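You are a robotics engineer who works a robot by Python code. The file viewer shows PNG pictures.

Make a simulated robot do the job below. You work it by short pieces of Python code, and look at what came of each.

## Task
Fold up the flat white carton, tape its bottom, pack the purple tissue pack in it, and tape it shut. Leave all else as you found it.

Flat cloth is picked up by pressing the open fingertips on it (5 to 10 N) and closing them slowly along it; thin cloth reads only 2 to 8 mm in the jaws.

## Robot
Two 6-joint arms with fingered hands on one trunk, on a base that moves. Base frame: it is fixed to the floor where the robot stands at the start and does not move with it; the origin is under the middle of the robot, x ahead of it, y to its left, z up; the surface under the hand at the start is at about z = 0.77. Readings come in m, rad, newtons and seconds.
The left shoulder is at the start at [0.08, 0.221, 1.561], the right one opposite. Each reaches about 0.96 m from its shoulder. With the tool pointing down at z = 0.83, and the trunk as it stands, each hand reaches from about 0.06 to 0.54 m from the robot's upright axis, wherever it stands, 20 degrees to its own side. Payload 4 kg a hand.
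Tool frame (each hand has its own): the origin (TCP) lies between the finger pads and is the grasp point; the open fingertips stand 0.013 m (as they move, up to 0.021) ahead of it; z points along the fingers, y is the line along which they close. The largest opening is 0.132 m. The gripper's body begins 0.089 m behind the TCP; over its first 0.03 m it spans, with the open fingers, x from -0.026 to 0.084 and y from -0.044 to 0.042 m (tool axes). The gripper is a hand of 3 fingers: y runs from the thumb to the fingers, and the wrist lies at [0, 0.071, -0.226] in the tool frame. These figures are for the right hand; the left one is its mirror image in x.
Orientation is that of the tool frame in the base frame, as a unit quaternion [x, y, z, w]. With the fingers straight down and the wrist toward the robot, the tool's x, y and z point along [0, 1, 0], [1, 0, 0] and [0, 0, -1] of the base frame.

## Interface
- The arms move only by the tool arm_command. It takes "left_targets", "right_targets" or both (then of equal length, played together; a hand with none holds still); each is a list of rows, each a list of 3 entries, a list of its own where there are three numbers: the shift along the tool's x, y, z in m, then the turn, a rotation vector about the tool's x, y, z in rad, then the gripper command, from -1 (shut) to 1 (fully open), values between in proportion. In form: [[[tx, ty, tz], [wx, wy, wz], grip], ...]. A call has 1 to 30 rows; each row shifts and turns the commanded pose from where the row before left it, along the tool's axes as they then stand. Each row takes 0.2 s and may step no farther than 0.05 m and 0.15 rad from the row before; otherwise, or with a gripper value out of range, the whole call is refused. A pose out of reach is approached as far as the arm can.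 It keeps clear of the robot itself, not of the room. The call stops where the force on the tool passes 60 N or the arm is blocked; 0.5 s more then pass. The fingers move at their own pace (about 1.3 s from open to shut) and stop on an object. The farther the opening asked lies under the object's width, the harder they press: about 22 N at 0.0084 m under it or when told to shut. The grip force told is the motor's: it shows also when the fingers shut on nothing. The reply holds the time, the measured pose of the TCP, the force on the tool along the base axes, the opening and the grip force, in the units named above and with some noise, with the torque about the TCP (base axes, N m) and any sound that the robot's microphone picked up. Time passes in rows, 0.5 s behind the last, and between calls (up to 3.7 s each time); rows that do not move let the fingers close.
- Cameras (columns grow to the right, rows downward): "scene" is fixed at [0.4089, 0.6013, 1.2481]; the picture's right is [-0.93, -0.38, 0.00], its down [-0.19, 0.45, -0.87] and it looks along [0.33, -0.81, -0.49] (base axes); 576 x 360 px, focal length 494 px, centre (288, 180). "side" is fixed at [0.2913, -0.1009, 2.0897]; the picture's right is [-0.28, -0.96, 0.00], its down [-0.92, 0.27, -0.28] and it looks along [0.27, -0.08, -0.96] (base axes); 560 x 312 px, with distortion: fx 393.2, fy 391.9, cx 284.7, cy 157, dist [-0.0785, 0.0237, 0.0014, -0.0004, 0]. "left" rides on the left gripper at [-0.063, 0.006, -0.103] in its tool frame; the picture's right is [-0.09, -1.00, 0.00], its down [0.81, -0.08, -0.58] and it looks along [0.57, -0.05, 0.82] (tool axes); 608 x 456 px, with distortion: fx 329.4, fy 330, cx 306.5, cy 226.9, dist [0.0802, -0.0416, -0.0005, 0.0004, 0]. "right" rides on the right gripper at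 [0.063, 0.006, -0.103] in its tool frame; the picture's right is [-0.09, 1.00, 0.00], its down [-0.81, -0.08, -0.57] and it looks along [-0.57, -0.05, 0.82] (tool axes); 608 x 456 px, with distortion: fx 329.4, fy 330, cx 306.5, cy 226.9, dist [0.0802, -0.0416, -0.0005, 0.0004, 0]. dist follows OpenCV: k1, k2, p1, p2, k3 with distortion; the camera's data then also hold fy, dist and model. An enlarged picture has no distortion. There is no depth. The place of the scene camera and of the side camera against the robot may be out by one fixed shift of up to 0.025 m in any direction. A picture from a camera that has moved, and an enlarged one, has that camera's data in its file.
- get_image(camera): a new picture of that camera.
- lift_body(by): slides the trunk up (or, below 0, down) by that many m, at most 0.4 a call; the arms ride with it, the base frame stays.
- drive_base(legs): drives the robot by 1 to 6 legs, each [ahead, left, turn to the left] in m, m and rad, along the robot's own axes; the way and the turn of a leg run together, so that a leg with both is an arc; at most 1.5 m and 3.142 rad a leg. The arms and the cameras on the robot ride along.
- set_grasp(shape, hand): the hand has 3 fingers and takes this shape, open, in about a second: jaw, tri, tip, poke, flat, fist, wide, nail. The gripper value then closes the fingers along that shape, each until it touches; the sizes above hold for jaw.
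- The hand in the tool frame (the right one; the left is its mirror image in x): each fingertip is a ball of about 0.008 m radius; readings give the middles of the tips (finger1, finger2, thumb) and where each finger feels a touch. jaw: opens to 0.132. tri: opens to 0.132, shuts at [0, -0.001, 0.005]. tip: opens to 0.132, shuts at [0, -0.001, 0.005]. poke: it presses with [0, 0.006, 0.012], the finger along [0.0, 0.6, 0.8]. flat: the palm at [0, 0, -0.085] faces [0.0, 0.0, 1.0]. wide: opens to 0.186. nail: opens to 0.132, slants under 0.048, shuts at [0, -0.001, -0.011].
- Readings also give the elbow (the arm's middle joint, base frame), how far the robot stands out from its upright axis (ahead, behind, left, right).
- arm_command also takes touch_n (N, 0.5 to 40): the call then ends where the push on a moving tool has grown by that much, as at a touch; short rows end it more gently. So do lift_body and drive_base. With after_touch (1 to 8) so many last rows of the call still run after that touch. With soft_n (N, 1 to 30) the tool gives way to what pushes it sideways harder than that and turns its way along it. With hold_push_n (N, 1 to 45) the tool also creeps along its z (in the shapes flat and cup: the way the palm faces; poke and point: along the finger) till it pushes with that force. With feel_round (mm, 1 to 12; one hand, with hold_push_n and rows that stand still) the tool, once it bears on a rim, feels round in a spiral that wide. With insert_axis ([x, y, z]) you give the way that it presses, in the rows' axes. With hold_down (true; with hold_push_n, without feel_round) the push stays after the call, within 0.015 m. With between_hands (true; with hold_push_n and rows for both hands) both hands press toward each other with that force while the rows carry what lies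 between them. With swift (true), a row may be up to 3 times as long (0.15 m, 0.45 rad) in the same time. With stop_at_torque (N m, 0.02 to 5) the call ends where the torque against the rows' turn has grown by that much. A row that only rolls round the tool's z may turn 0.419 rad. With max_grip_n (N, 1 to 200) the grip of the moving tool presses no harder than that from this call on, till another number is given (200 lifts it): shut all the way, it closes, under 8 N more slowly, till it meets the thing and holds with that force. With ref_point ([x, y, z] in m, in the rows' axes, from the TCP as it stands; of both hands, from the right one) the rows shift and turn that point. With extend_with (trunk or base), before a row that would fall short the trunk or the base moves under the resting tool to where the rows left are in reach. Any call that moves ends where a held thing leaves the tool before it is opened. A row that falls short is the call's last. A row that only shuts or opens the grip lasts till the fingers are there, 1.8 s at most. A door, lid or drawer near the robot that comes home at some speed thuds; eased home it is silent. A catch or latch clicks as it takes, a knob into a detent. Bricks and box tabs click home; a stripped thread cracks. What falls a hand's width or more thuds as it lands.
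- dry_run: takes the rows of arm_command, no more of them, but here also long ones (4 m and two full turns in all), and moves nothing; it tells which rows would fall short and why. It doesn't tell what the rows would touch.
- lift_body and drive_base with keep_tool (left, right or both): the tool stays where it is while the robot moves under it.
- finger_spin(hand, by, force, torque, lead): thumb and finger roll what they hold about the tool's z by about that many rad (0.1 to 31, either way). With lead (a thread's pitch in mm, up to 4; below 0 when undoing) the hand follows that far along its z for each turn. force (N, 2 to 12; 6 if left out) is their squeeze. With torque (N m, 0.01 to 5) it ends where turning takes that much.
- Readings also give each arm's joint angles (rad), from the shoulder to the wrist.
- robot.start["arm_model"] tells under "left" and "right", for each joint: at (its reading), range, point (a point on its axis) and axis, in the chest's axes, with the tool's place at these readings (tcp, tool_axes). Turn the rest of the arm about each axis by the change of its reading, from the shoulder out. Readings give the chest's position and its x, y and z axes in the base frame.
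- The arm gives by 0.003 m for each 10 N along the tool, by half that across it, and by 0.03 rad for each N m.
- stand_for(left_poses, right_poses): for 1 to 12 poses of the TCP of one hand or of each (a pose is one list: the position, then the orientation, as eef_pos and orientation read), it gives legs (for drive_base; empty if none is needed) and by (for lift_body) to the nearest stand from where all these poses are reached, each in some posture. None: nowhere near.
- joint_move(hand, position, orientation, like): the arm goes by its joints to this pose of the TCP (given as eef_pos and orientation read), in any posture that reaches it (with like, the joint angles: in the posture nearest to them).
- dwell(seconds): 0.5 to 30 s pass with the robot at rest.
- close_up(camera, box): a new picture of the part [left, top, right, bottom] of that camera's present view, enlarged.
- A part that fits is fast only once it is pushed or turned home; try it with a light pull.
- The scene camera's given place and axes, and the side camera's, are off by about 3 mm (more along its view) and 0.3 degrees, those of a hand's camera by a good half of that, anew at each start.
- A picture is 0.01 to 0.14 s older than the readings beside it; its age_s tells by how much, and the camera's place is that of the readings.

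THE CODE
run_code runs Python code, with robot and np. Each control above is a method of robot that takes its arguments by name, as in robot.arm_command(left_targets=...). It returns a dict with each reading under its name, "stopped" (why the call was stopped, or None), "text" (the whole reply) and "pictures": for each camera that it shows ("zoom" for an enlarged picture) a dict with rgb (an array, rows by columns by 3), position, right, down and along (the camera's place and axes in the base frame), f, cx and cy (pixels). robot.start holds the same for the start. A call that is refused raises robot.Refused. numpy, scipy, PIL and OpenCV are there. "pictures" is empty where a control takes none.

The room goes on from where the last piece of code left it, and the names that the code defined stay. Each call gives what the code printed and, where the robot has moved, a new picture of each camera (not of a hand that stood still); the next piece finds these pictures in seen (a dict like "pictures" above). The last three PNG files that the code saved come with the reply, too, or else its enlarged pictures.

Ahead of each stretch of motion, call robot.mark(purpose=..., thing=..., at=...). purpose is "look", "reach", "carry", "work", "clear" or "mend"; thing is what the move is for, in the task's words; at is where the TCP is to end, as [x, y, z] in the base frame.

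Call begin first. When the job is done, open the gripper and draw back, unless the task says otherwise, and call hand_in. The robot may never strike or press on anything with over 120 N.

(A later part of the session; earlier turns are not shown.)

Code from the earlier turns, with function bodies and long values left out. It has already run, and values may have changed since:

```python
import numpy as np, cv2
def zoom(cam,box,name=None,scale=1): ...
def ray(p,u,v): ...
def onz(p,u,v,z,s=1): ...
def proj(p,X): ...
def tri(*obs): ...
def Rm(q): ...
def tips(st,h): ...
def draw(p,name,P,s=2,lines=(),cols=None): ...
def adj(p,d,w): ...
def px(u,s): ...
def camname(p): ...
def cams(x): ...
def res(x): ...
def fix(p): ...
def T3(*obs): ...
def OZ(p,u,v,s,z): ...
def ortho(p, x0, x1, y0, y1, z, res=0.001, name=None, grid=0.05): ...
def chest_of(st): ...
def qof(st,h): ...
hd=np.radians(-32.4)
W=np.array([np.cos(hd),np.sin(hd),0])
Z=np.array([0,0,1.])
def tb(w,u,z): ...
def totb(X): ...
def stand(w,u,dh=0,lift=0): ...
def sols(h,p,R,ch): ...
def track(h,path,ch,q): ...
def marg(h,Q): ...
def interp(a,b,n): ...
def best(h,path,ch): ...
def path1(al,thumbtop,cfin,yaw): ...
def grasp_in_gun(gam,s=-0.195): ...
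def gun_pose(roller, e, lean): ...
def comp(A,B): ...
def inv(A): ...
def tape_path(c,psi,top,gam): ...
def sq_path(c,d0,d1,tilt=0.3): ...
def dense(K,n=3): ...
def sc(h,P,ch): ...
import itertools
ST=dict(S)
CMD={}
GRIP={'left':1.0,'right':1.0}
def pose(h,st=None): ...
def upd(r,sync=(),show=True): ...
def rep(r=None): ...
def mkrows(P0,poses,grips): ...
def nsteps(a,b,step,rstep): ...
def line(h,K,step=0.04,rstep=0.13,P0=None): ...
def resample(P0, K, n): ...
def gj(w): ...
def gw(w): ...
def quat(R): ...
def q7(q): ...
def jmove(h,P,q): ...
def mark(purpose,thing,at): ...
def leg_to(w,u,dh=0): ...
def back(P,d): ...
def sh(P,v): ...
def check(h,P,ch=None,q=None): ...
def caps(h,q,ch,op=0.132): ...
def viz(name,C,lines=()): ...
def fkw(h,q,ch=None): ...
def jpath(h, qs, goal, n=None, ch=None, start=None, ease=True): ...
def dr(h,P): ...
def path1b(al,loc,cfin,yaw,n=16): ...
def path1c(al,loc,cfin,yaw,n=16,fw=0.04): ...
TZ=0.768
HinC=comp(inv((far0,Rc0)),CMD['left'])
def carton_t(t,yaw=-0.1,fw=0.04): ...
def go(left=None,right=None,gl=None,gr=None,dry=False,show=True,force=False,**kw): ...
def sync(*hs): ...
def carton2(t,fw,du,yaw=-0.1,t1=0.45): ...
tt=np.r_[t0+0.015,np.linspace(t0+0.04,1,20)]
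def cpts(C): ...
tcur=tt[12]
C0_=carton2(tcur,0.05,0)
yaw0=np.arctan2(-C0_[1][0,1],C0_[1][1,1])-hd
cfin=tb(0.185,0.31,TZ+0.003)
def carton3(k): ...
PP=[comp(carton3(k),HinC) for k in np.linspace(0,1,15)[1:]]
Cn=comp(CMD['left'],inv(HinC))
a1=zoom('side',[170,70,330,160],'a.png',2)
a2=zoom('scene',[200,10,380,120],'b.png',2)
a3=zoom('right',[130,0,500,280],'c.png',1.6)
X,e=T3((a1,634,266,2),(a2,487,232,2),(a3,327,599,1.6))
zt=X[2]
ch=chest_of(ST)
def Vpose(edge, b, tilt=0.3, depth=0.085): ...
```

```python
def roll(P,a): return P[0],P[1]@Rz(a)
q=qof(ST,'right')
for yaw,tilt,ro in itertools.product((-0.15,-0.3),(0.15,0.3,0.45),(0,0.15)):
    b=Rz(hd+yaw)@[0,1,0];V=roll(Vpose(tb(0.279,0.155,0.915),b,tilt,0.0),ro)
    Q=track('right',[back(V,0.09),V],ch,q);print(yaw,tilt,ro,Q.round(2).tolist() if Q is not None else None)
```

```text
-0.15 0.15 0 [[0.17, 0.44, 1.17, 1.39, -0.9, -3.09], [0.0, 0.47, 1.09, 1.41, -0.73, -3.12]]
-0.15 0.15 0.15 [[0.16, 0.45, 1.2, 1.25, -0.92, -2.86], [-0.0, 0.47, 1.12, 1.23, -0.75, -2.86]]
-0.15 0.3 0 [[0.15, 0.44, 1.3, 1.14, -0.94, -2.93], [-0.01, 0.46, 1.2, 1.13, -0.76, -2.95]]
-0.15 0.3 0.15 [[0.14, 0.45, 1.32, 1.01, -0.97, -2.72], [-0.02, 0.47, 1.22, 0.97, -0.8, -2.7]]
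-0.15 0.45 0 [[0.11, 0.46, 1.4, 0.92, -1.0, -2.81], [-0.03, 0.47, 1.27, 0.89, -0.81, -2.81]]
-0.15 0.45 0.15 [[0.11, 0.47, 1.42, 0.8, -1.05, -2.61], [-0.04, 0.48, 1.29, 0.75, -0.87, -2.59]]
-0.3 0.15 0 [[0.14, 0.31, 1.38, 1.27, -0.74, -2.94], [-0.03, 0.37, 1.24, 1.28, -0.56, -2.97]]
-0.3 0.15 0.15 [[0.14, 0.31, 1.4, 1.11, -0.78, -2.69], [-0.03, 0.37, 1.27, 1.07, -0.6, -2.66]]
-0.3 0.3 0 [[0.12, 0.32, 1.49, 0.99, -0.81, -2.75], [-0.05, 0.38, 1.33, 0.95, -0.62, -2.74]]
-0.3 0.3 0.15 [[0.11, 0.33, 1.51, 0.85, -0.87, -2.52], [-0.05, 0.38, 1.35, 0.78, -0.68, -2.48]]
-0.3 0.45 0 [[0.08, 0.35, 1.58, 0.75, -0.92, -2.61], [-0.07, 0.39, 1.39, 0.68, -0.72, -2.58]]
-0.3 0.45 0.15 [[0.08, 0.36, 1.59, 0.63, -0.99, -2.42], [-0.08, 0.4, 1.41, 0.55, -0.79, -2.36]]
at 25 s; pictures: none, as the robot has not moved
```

```python
b=Rz(hd-0.15)@[0,1,0];V=roll(Vpose(tb(0.2865,0.152,0.915),b,0.35,0.0),0.05)
mark('reach','flat white carton',V[0])
r=upd(robot.set_grasp(shape='wide',hand='right'),sync=('right',),show=False);GRIP['right']=1.0
print(ST['right_fingertips'],ST['right_gripper_width'])
pre=back(V,0.10)
P1=line('right',[pre],step=0.035);P2=line('right',[V],step=0.025,P0=pre)
check('right',P1+P2)
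r=go(right=P1+P2,gr=[gw(0.09)]*len(P1)+[gw(0.06)]*len(P2))
print(ST['right_fingertips'])
```

```text
[[0.0123, 0.1006, -0.0119], [-0.0116, 0.1008, -0.012], [-0.0007, -0.1022, -0.0141]] 0.1847
right margins [1.61 1.36 0.79 1.73 0.88 0.14] maxstep 0.1 end [-0.01  0.49  1.19  1.01 -0.78 -2.84]
t 29.4 stopped: None
   | left_touch: [[-0.0124, 0.0086, -0.0004], [0.0113, 0.004, 0.0036], [0.0008, -0.0025, 0.0066]]
   | right joints allow a turn about the tool's z of: [2.269, 0.0]
  left tb [0.2192 0.4939 1.0257] err [-2.7  2.1 -1.3] rot [-0.004 -0.005  0.004] F [-0.2  0.9  0.4] M [ 0.01 -0.1   0.07] w 0.0079 g 15.6 q [ 0.42  0.74  1.44 -2.36  1.69 -0.1 ]
  right tb [0.2882 0.1515 0.9156] err [ 1.7 -0.5  0.6] rot [-0.004 -0.005  0.   ] F [ 0.4 -0.3 -0.6] M [-0.03  0.01 -0.01] w 0.0601 g 0.0 q [-0.01  0.48  1.22  1.   -0.79 -2.83]
[[0.0118, 0.0372, 0.0056], [-0.0124, 0.0376, 0.0051], [-0.0003, -0.0394, 0.0039]]
at 29 s; pictures: scene, right, side
```

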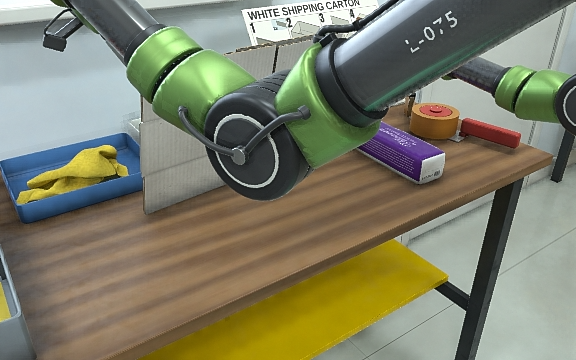

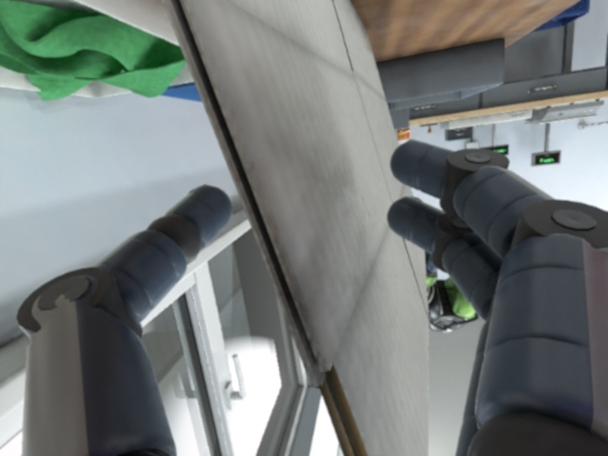

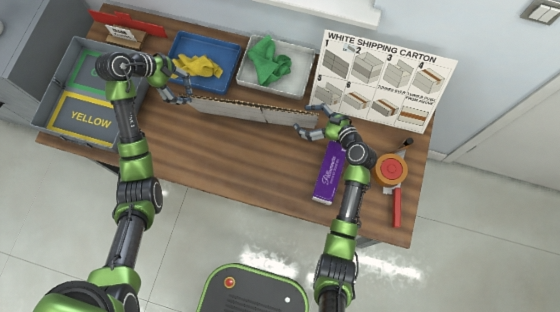

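```python
sync()
L0=CMD['left'];R0=CMD['right']
L1=(tb(0.155,0.478,L0[0][2]+0.001),Rz(0.02)@L0[1]);R1=(tb(0.135,0.138,0.915),R0[1])
ks=[0,0,0]+list((1-np.cos(np.linspace(0,np.pi,13)[1:]))/2)
def lerp(a,b,k): return a[0]+(b[0]-a[0])*k,rv(lg(b[1]@a[1].T)*k)@a[1]
PLp=[lerp(L0,L1,k**1.5) for k in ks];PRp=[lerp(R0,R1,k) for k in ks]
check('left',PLp);check('right',PRp)
mark('carry','flat white carton',R1[0])
r=go(left=PLp,right=PRp,gr=gw(0.019))
a1=zoom('side',[160,90,330,185],'a.png',2)
```

```text
left margins [1.43 1.41 0.86 0.5  0.22 2.89] maxstep 0.04 end [ 0.43  0.59  1.71 -2.35  1.78 -0.01]
right margins [1.85 1.22 0.78 1.85 1.1  0.16] maxstep 0.08 end [ 0.02  0.07  1.79  0.9  -0.9  -2.68]
t 32.6 stopped: stopped in row 9 (right hand): the held thing left the tool; the commanded pose is now the measured one
   | left_touch: [[-0.0115, 0.0081, 0.0003], [0.0104, 0.0028, 0.0037], [0.001, -0.0042, 0.0046]]
   | right_touch: [-, [-0.0126, 0.0099, 0.0072], -]
   | left joints allow a turn about the tool's z of: [1.047, -0.698]
   | right joints allow a turn about the tool's z of: [2.443, 0.0]
   | stopped in row 9 (right hand): the held thing left the tool; the commanded pose is now the measured one
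  left tb [0.211  0.4903 1.0264] err [0. 0. 0.] rot [0. 0. 0.] F [-0.3  1.1  3.7] M [-0.01 -0.08  0.06] w 0.0086 g 22.2 q [ 0.42  0.73  1.47 -2.35  1.71 -0.09]
  right tb [0.246  0.1471 0.9134] err [0. 0. 0.] rot [0. 0. 0.] F [ 0.3 -0.1 -1.3] M [ 0.03  0.02 -0.02] w 0.0182 g 0.1 q [-0.01  0.36  1.41  0.94 -0.83 -2.75]
at 33 s; pictures: scene, right, left, side, a.png
```

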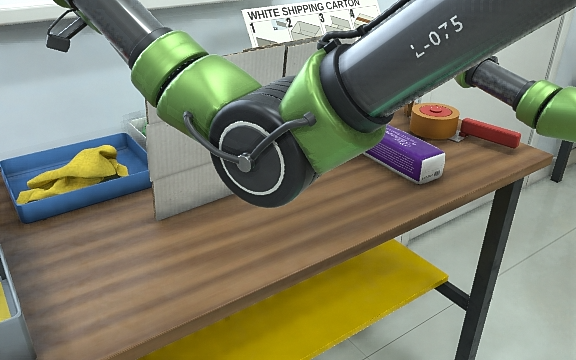

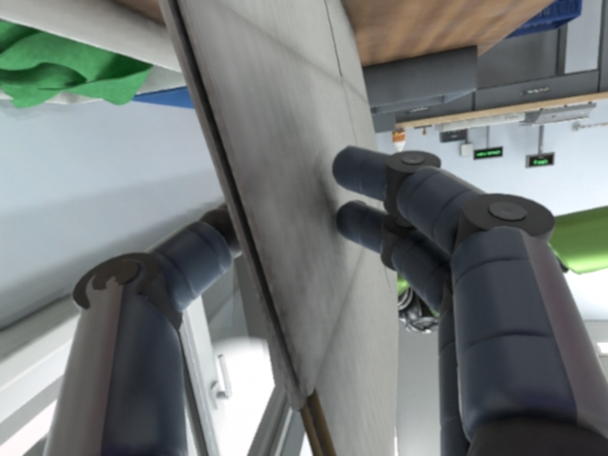

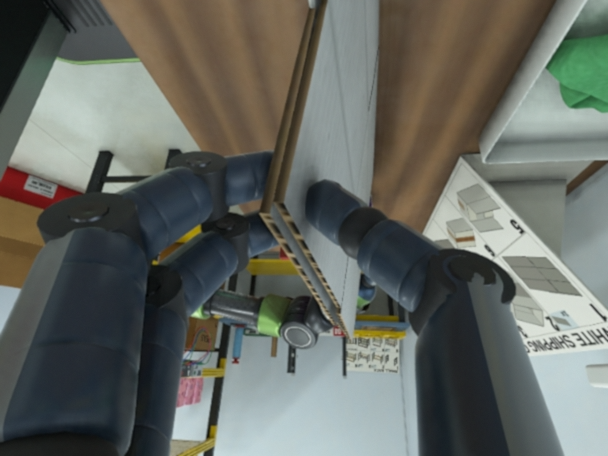

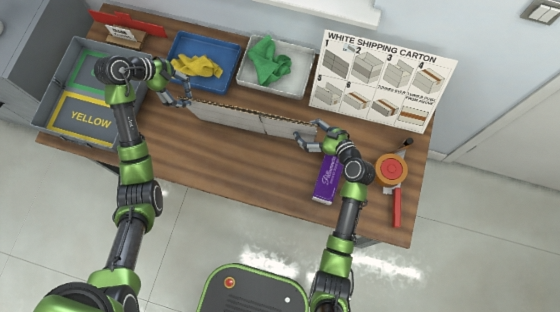

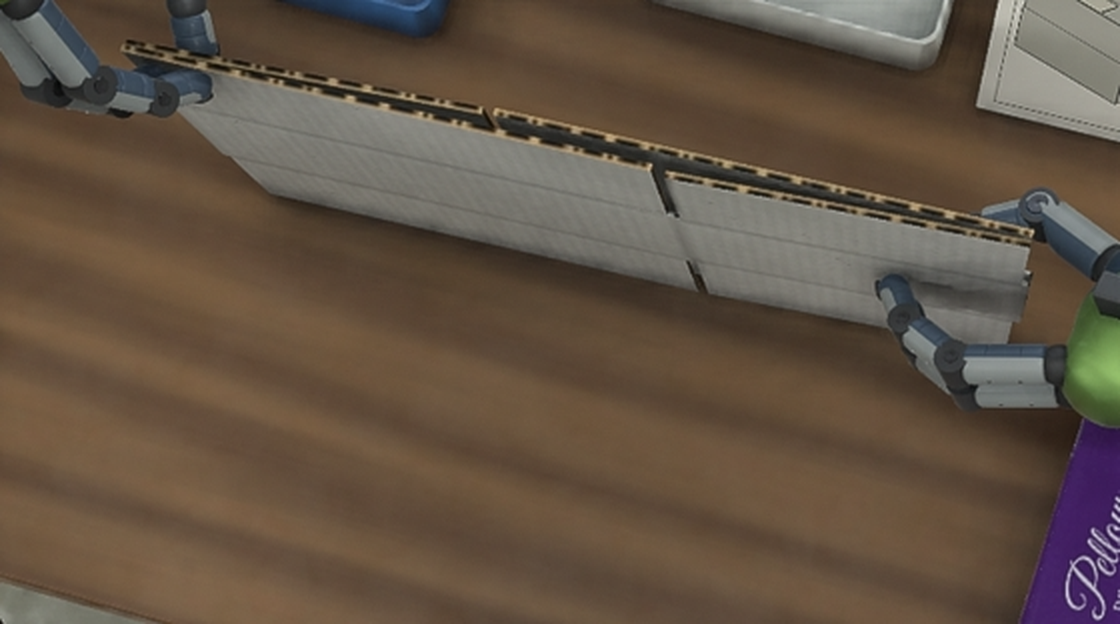

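```python
for n_,(u,v,z) in dict(topR=(1033,237,1.034),botR=(1006,343,TZ),topL=(124,48,1.037),botL=(272,194,TZ)).items(): print(n_,totb(OZ(a1,u,v,2,z)))
sync();L0=CMD['left'];R0=CMD['right']
L1=(tb(0.172,0.480,L0[0][2]+0.003),L0[1]);R1=(tb(0.140,0.140,0.915),R0[1])
ks=list((1-np.cos(np.linspace(0,np.pi,11)[1:]))/2)
PLp=[sh(lerp(L0,L1,k),Z*0.002*(1-k)) for k in ks];PRp=[lerp(R0,R1,k) for k in ks]
r=go(left=PLp,right=PRp,gr=gw(0.026))
a1=zoom('side',[160,100,330,195],'a.png',2)
```

```text
topR [0.2292 0.0995 1.034 ]
botR [0.2702 0.1032 0.768 ]
topL [0.2038 0.5139 1.037 ]
botL [0.2428 0.5161 0.768 ]
t 35.2 stopped: None
   | left_touch: [[-0.0121, 0.0051, 0.0006], [0.0111, 0.0022, 0.004], [0.0009, -0.0042, 0.0047]]
   | left joints allow a turn about the tool's z of: [1.047, -0.698]
   | right joints allow a turn about the tool's z of: [1.745, -0.175]
  left tb [0.1731 0.4809 1.0294] err [1.1 0.9 0. ] rot [ 0.002 -0.001  0.002] F [-0.4  1.2  0.5] M [-0.02 -0.05 -0.01] w 0.0084 g 15.4 q [ 0.43  0.64  1.65 -2.34  1.78 -0.04]
  right tb [0.1399 0.1395 0.9174] err [-0.1 -0.5  2.4] rot [-0.001 -0.001 -0.001] F [ 0.2 -0.1 -0.2] M [-0.02  0.01 -0.04] w 0.0246 g 0.1 q [ 0.01  0.08  1.8   0.88 -0.9  -2.66]
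at 35 s; pictures: scene, right, left, side, a.png
```

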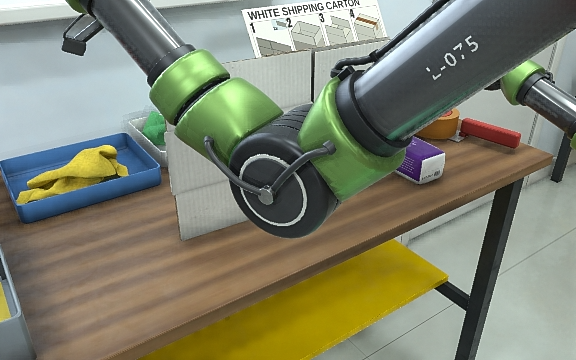

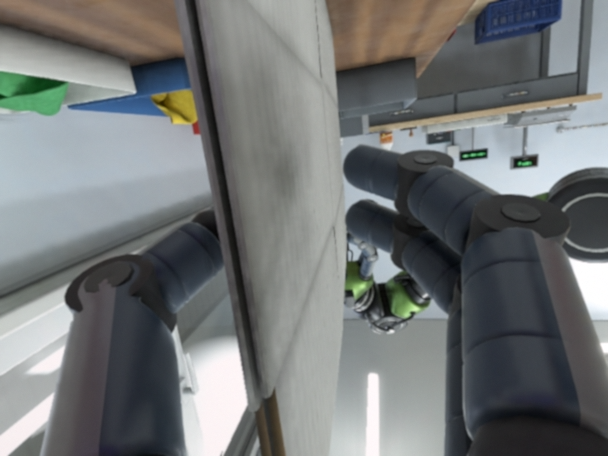

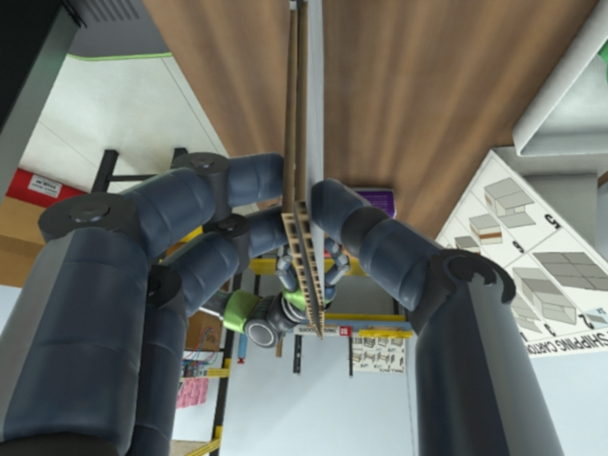

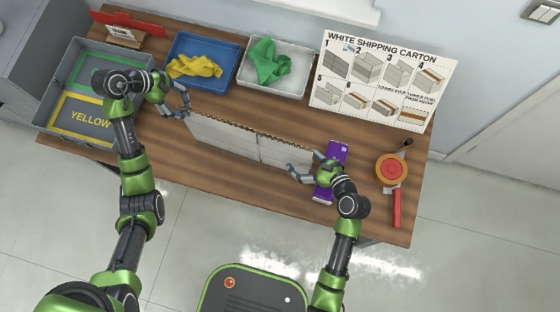

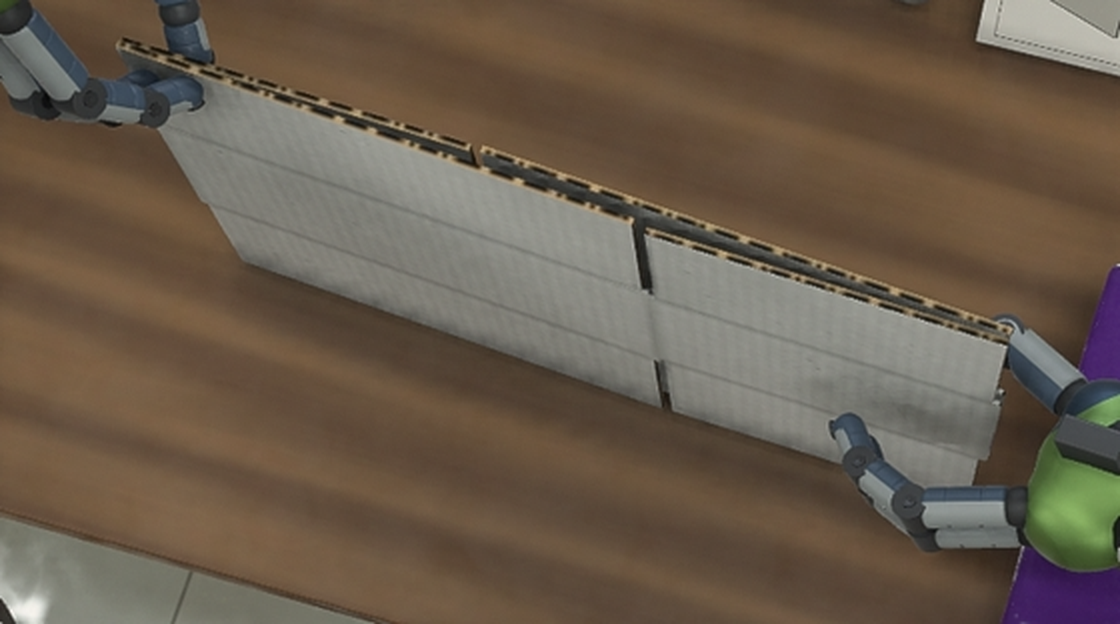

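```python
M={}
for n_,(u,v,z) in dict(topR=(1010,333,1.035),botR=(972,502,TZ),topL=(120,45,1.038),botL=(243,261,TZ),botM=(668,409,TZ),wallR=(988,459,TZ+0.084),wallRt=(1001,400,TZ+0.183)).items(): M[n_]=OZ(a1,u,v,2,z);print(n_,totb(M[n_]))
```

```text
topR [0.1541 0.0904 1.035 ]
botR [0.1438 0.0887 0.768 ]
topL [0.1743 0.5043 1.038 ]
botL [0.1652 0.5052 0.768 ]
botM [0.1486 0.2584 0.768 ]
wallR [0.1464 0.0861 0.852 ]
wallRt [0.1487 0.0871 0.951 ]
at 35 s; pictures: none, as the robot has not moved
```

```python
EL=tb(0.171,0.507,0.918);ER=tb(0.151,0.087,0.918);dvec=unit(EL-ER)
TILT=0.3
VL=Vpose(EL,-dvec,TILT,0.068);VR=roll(Vpose(ER,Rz(-0.04)@dvec,TILT,0.068),0.0)
mark('reach','flat white carton',VL[0])
r=upd(robot.set_grasp(shape='wide',hand='left'),sync=('left','right'),show=False);GRIP['left']=1.0
PLp=line('left',[VL],step=0.02,rstep=0.08);PRp=resample(CMD['right'],[VR],len(PLp))
check('left',PLp);check('right',PRp)
r=go(left=PLp,right=PRp,gl=gw(0.06),gr=gw(0.04))
a1=zoom('side',[130,90,360,210],'a.png',2)
```

```text
left margins [1.35 1.55 0.74 0.57 0.28 2.88] maxstep 0.07 end [ 0.52  0.47  1.14 -1.81  1.43 -0.12]
right margins [1.86 1.24 0.8  1.76 1.11 0.11] maxstep 0.02 end [ 0.01  0.15  1.6   1.1  -0.87 -2.89]
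t 38.9 stopped: None
   | left joints allow a turn about the tool's z of: [1.222, -1.745]
   | right joints allow a turn about the tool's z of: [2.094, 0.0]
  left tb [0.1663 0.4401 0.8997] err [-1.6 -2.   1.8] rot [-0.006 -0.001  0.004] F [ 0.4 -0.  -0.9] M [0.03 0.02 0.01] w 0.0551 g 0.0 q [ 0.52  0.46  1.16 -1.8   1.43 -0.11]
  right tb [0.1574 0.1521 0.897 ] err [ 0.7  0.4 -0.9] rot [-0.002 -0.    -0.005] F [-0.6  0.1  0. ] M [-0.04  0.04  0.02] w 0.0404 g 0.1 q [ 0.    0.14  1.61  1.09 -0.86 -2.88]
at 39 s; pictures: scene, right, left, side, a.png
```

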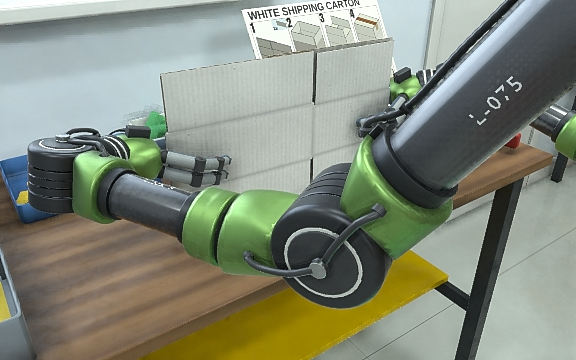

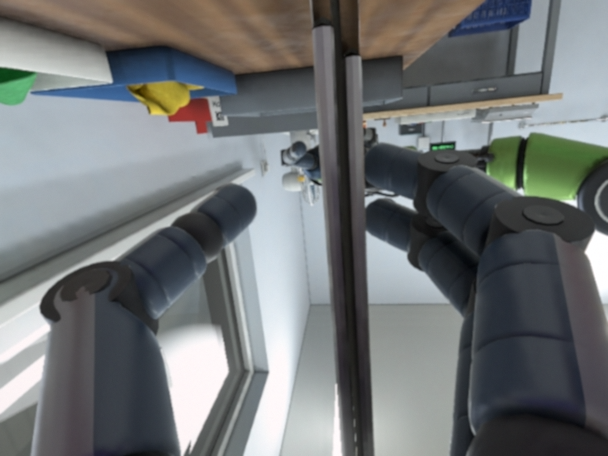

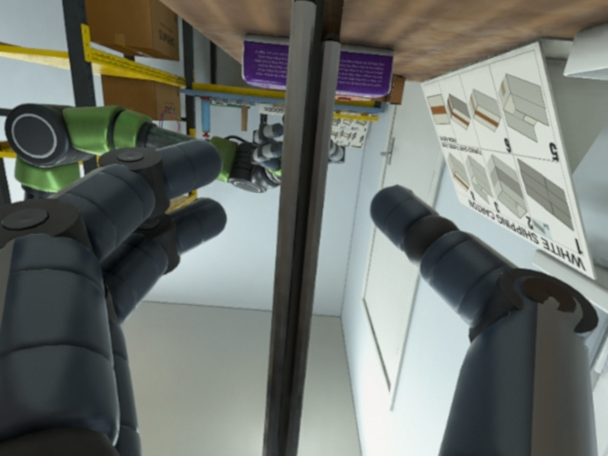

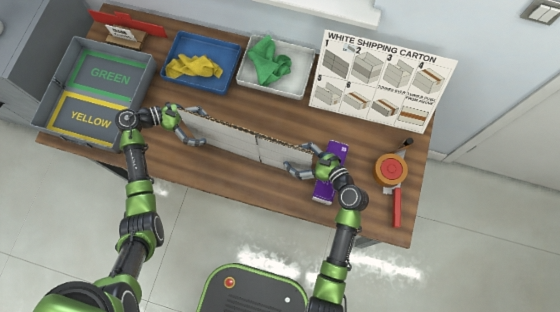

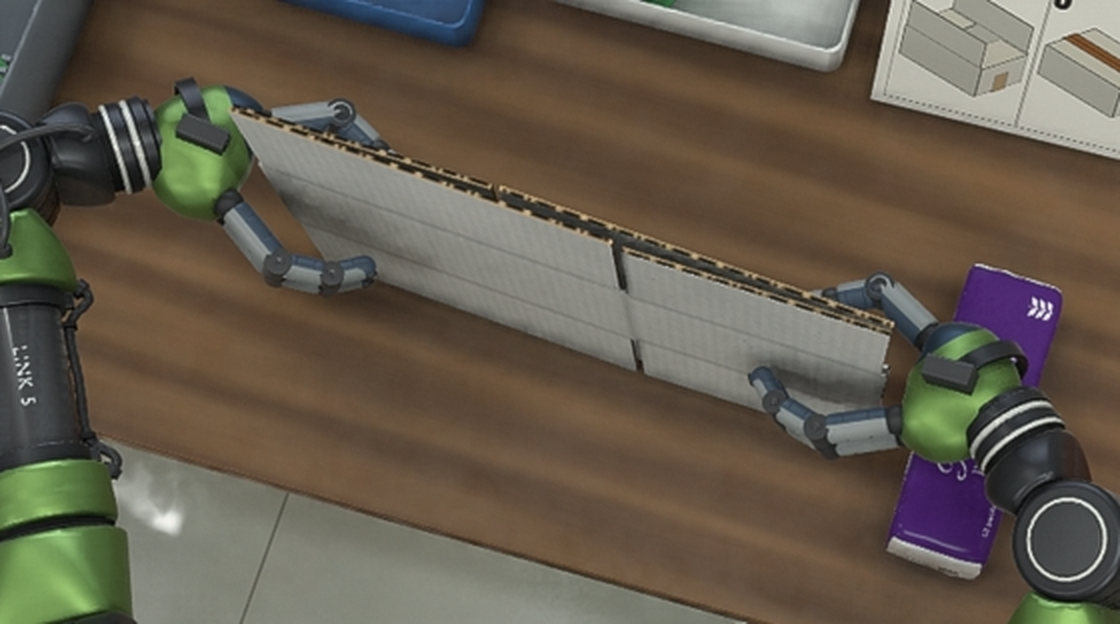

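```python
def onplane(p,u,v,X0,n):
    o,d=ray(p,u,v);return o+d*((X0-o)@n)/(d@n)
for h,E,pxs in(('right',ER,[(338,42),(347,230),(356,450)]),('left',EL,[(318,20),(300,230),(281,450)])):
    for u,v in pxs:
        X=onplane(seen[h],u,v,E,dvec);print(h,totb(X),pose(h)[1].T@(X-pose(h)[0]))
    print(' palm',totb(pose(h)[0]+pose(h)[1]@[0,0,-0.128]))
```

```text
right [0.142  0.0874 0.858 ] [ 0.0568  0.0094 -0.0513]
right [0.1419 0.0874 0.8848] [ 0.0313  0.0094 -0.0592]
right [0.1426 0.0874 0.931 ] [-0.0128  0.0088 -0.0729]
 palm [0.1461 0.0305 0.9351]
left [0.1667 0.5072 0.8572] [-0.0601  0.0025 -0.0518]
left [0.1667 0.5072 0.8866] [-0.032   0.0025 -0.0604]
left [0.1668 0.5072 0.9337] [ 0.0131  0.0024 -0.074 ]
 palm [0.1716 0.5625 0.9368]
at 39 s; pictures: none, as the robot has not moved
```

```python
sync();L0=CMD['left'];R0=CMD['right']
ds=[0.004,0.008,0.011,0.013,0.015,0.017,0.019,0.021]
PLp=[sh(L0,-dvec*d-W*0.003*min(1,d/0.008)-Z*0.004*min(1,d/0.008)) for d in ds];PRp=[sh(R0,dvec*d-W*0.003*min(1,d/0.008)-Z*0.003*min(1,d/0.008)) for d in ds]
mark('work','flat white carton',PLp[-1][0])
r=go(left=PLp,right=PRp,gl=gw(0.11),gr=gw(0.11),touch_n=20)
a1=zoom('side',[130,90,360,210],'a.png',2)
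```

```text
t 40.8 stopped: None
   | left joints allow a turn about the tool's z of: [1.222, -1.745]
   | right joints allow a turn about the tool's z of: [2.094, 0.0]
  left tb [0.1636 0.4231 0.8956] err [ 1.3  4.  -0.1] rot [-0.001 -0.001 -0.001] F [0.2 5.1 0.2] M [-0.26  0.01  0.01] w 0.11 g 0.1 q [ 0.5   0.42  1.21 -1.81  1.41 -0.1 ]
  right tb [0.155  0.1714 0.8938] err [-0.4 -1.7 -0.2] rot [ 0.001 -0.002 -0.002] F [ 0.2 -5.4 -0.4] M [ 0.25 -0.03  0.  ] w 0.1097 g 0.1 q [-0.04  0.13  1.61  1.08 -0.82 -2.87]
at 41 s; pictures: scene, right, left, side, a.png
```

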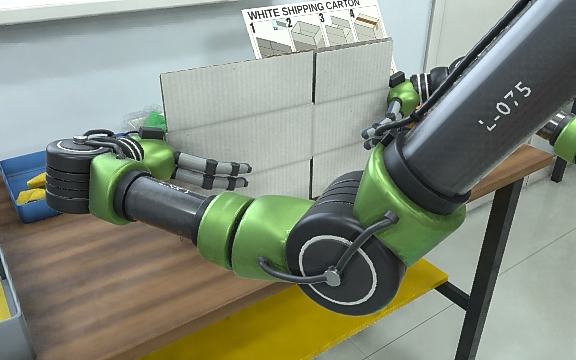

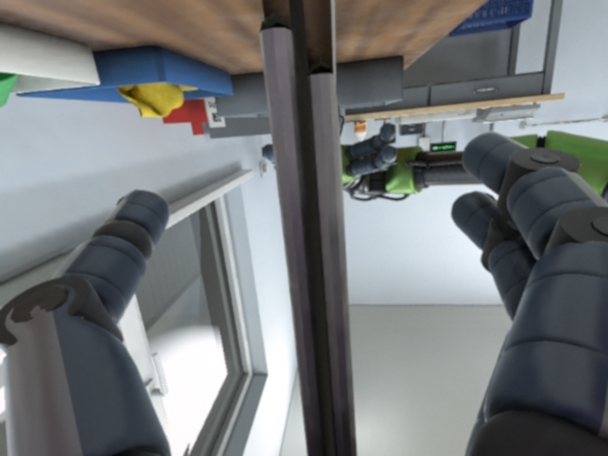

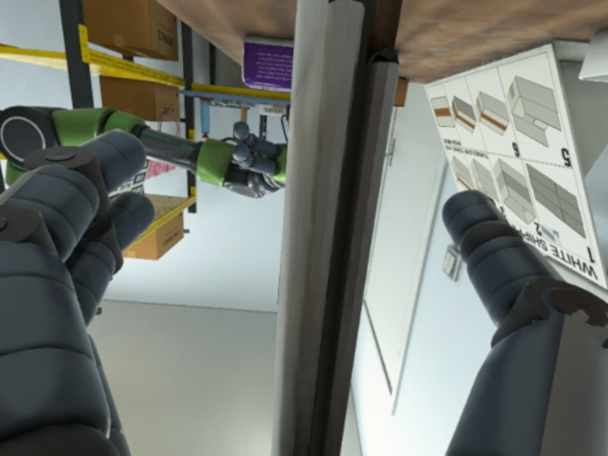

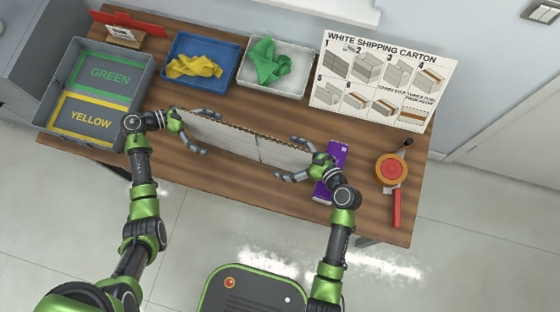

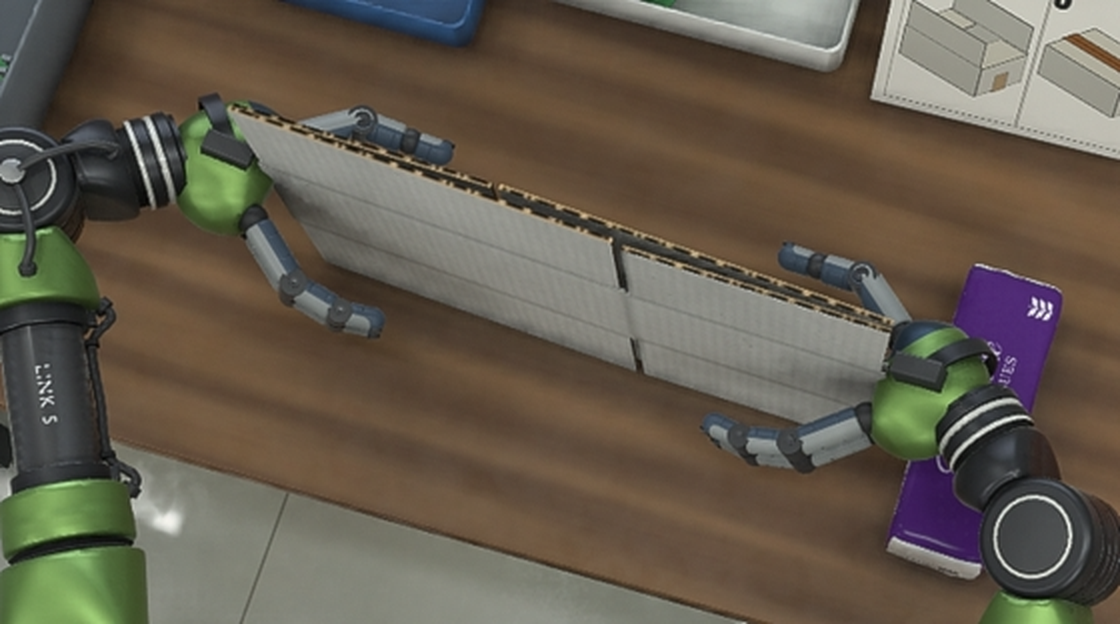

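```python
L0=CMD['left'];R0=CMD['right']
ds=np.arange(1,7)*0.0012
r=go(left=[sh(L0,-dvec*d) for d in ds],right=[sh(R0,dvec*d) for d in ds],gl=gw(0.14),gr=gw(0.14),touch_n=25)
a1=zoom('side',[130,90,360,210],'a.png',2)
```

```text
t 42.3 stopped: None
   | left joints allow a turn about the tool's z of: [1.222, -1.745]
   | right joints allow a turn about the tool's z of: [2.094, 0.0]
  left tb [0.1641 0.4217 0.8964] err [2.2 9.7 0.7] rot [-0.016  0.     0.004] F [ 0.3 18.1  1.4] M [-0.69 -0.02 -0.01] w 0.1383 g 0.2 q [ 0.5   0.42  1.21 -1.79  1.4  -0.09]
  right tb [0.1564 0.1741 0.8952] err [ 0.6 -6.2  1.2] rot [ 0.019 -0.005 -0.004] F [ -1.7 -17.5   0.6] M [ 0.7  -0.    0.09] w 0.1375 g 0.1 q [-0.04  0.13  1.6   1.09 -0.81 -2.87]
at 43 s; pictures: scene, right, left, side, a.png
```

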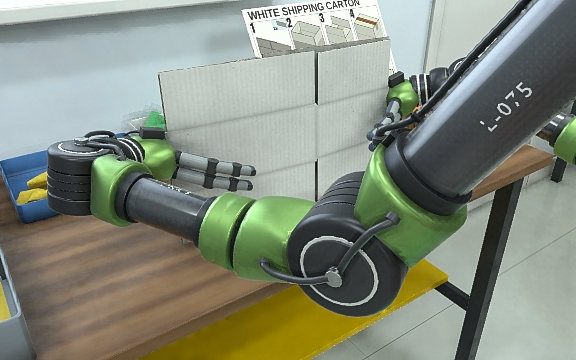

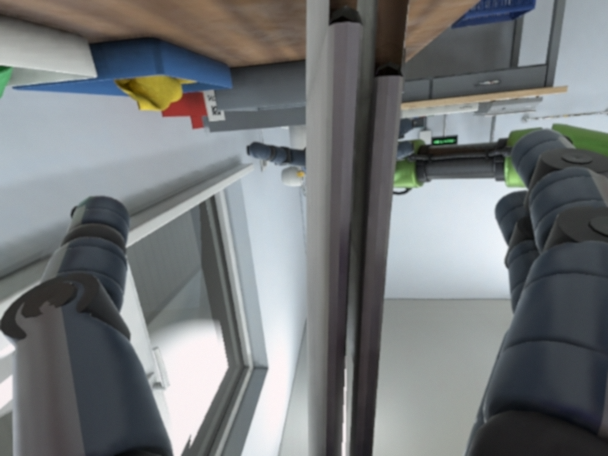

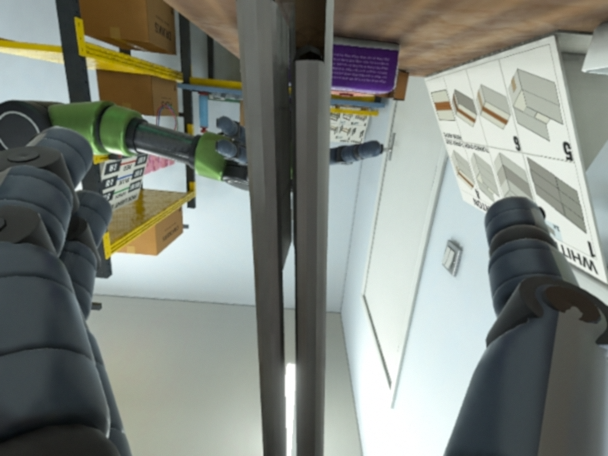

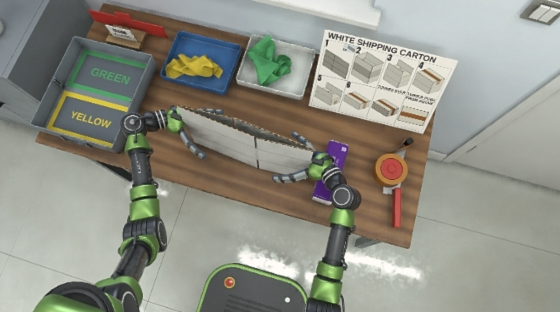

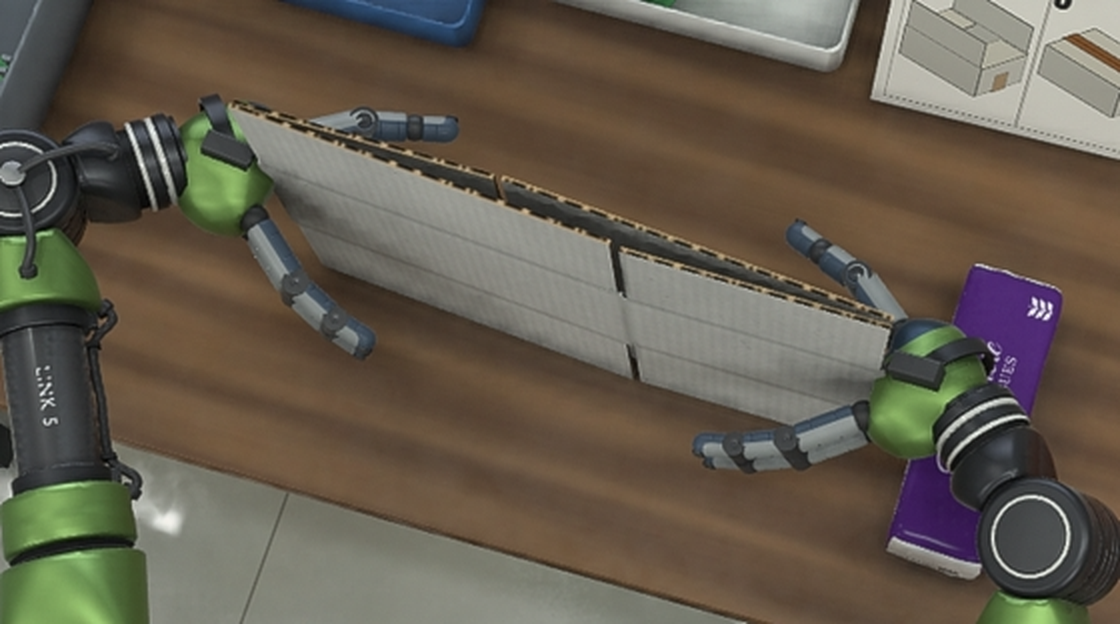

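```python
BALL=np.array([0,0,-0.128])
bl_=pose('left')[0]+pose('left')[1]@BALL;br_=pose('right')[0]+pose('right')[1]@BALL
Lb,Wb=0.251,0.169
REFF=(np.linalg.norm(bl_-br_)-0.4195)/2;cen0=(bl_+br_)/2;d0=np.arctan2(*(totb(bl_)-totb(br_))[[1,0]]);print(totb(bl_),totb(br_),REFF,np.degrees(d0))
ZB=cen0[2]-0.003
def sqp(ph,dl,cen,gap=0.0,ro=0.0):
    psi=dl-np.arctan2(Wb*np.sin(ph),Lb+Wb*np.cos(ph));e=Rz(hd+psi)@[1,0,0];g=Rz(ph)@e;b=Rz(ph/2)@e;d=unit(Lb*e+Wb*g)
    A=(Lb*e+Wb*g)/2;out=[]
    for sg in(1,-1):
        R=Vpose(np.zeros(3),-sg*b,TILT,0)[1]
        if sg<0: R=R@Rz(ro)
        ball=np.r_[cen[:2],ZB]+sg*(A+unit(d+b)*(REFF+gap));out.append((ball-R@BALL,R))
    return out
cen1=tb(0.175,0.305,0);d1=np.radians(76)
def sq_at(ph):
    k=np.clip((ph-0.15)/(1.75-0.15),0,1);return sqp(ph,d0+(d1-d0)*k,cen0+(cen1-cen0)*k,ro=0.1*k)
phs=np.radians([10,15,20,25,30,35,40,45,50,55,60,65,70,75,80,85,90,95,100,110,120])
SP=[sq_at(p) for p in phs]
check('left',[s[0] for s in SP]);Q=check('right',[s[1] for s in SP]);print(Q[:,5].round(2))
print(totb(SP[0][0][0]),totb(CMD['left'][0]),totb(SP[0][1][0]),totb(CMD['right'][0]))
```

```text
[0.169  0.5447 0.9315] [0.1444 0.0518 0.9309] 0.03700594419998038 87.14367907359376
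left margins [1.38 1.53 0.69 0.99 0.62 2.87] maxstep 0.07 end [ 0.29  0.37  1.26 -1.87  1.09  0.01]
right margins [1.61 1.29 0.96 1.74 1.14 0.08] maxstep 0.04 end [-0.25  0.23  1.49  0.98 -0.8  -2.73]
[-2.92 -2.91 -2.89 -2.88 -2.87 -2.85 -2.84 -2.82 -2.8  -2.79 -2.77 -2.75 -2.74 -2.72 -2.71 -2.69 -2.68 -2.66 -2.65 -2.68 -2.73]
[0.1653 0.422  0.8904] [0.1619 0.4119 0.8957] [0.1486 0.1746 0.8904] [0.1557 0.1803 0.894 ]
at 43 s; pictures: none, as the robot has not moved
```

```python
ZB=0.9325
K=[sq_at(np.radians(p)) for p in(40,50,58,65)]
PLp=interp(CMD['left'],K[0][0],4)+[k[0] for k in K[1:]];PRp=interp(CMD['right'],K[0][1],4)+[k[1] for k in K[1:]]
PLp=dense([CMD['left']]+PLp,2)[1:];PRp=dense([CMD['right']]+PRp,2)[1:]
mark('work','flat white carton',PLp[-1][0])
r=go(left=PLp,right=PRp,gl=1,gr=1,touch_n=20)
a1=zoom('side',[130,90,360,210],'a.png',2)
```

```text
t 46.3 stopped: None
   | right_touch: [-, [-0.0128, 0.0222, -0.0865], -]
   | left joints allow a turn about the tool's z of: [1.047, -1.92]
   | right joints allow a turn about the tool's z of: [2.094, -0.175]
  left tb [0.1962 0.396  0.8928] err [-0.3  3.  -1.9] rot [ 0.004  0.004 -0.003] F [ 0.1  2.3 -1.3] M [-0.18  0.05  0.  ] w 0.1847 g 0.1 q [ 0.43  0.48  1.12 -1.82  1.34 -0.11]
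  right tb [0.1393 0.2111 0.8953] err [-0.2 -0.7  0.6] rot [ 0.006 -0.002  0.002] F [-0.8 -2.1 -0.4] M [0.09 0.   0.04] w 0.1847 g 0.0 q [-0.13  0.13  1.63  1.   -0.81 -2.74]
at 47 s; pictures: scene, right, left, side, a.png
```

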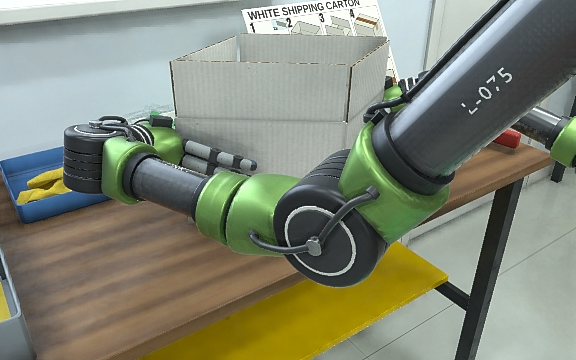

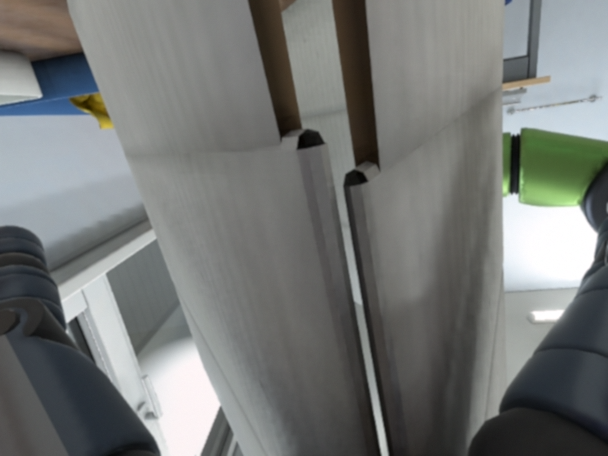

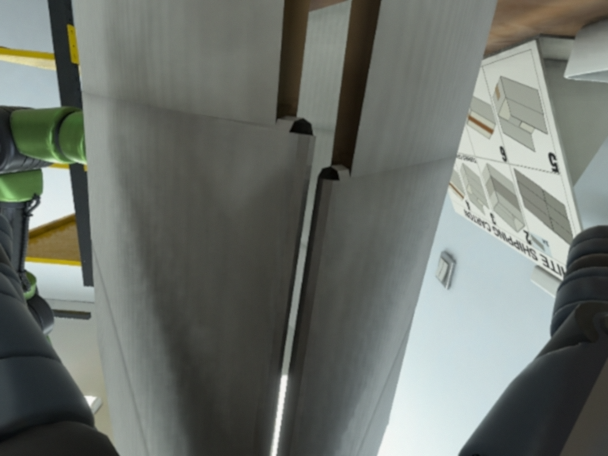

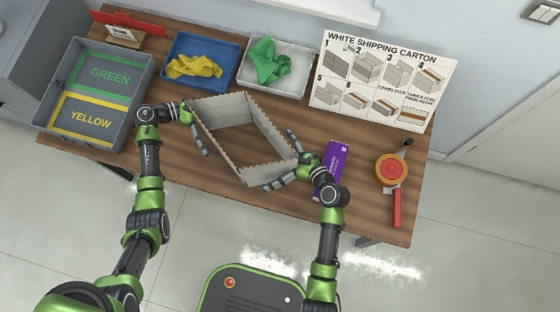

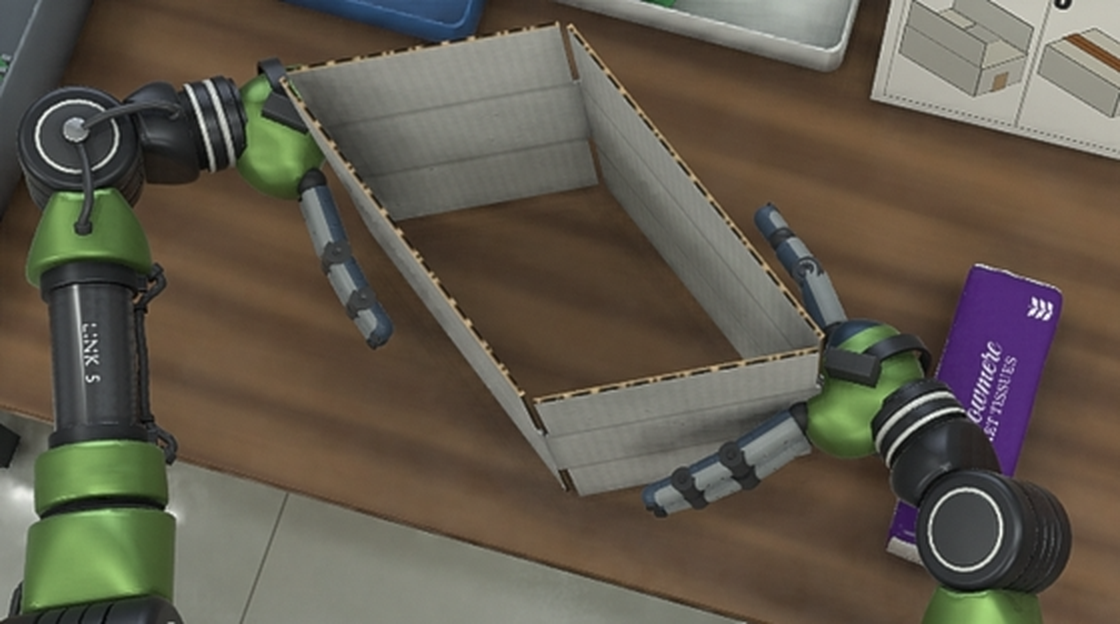

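```python
K=[sq_at(np.radians(p)) for p in np.arange(68,104,3.5)]
mark('work','flat white carton',K[-1][0][0])
r=go(left=[k[0] for k in K],right=[k[1] for k in K],touch_n=15)
a1=zoom('side',[130,80,360,210],'a.png',2)
```

```text
t 49.4 stopped: None
   | left_touch: [-, [0.0128, 0.1011, -0.0108], -]
   | right_touch: [-, [-0.0131, 0.0982, -0.0088], [-0.0005, -0.1013, -0.011]]
   | left joints allow a turn about the tool's z of: [1.222, -2.094]
   | right joints allow a turn about the tool's z of: [2.269, -0.175]
  left tb [0.2097 0.3558 0.8931] err [-2.   5.7 -1.6] rot [ 0.002 -0.004 -0.027] F [-3.2  6.4 -0.5] M [-0.15 -0.06 -0.7 ] w 0.1847 g 0.1 q [ 0.35  0.46  1.16 -1.83  1.24 -0.08]
  right tb [0.1391 0.2586 0.8954] err [ 0.8 -1.4  0.7] rot [ 0.004 -0.001 -0.004] F [ 3.  -7.8 -0.9] M [ 0.13 -0.04 -0.19] w 0.1854 g 0.1 q [-0.22  0.17  1.59  0.92 -0.77 -2.64]
at 49 s; pictures: scene, right, left, side, a.png
```

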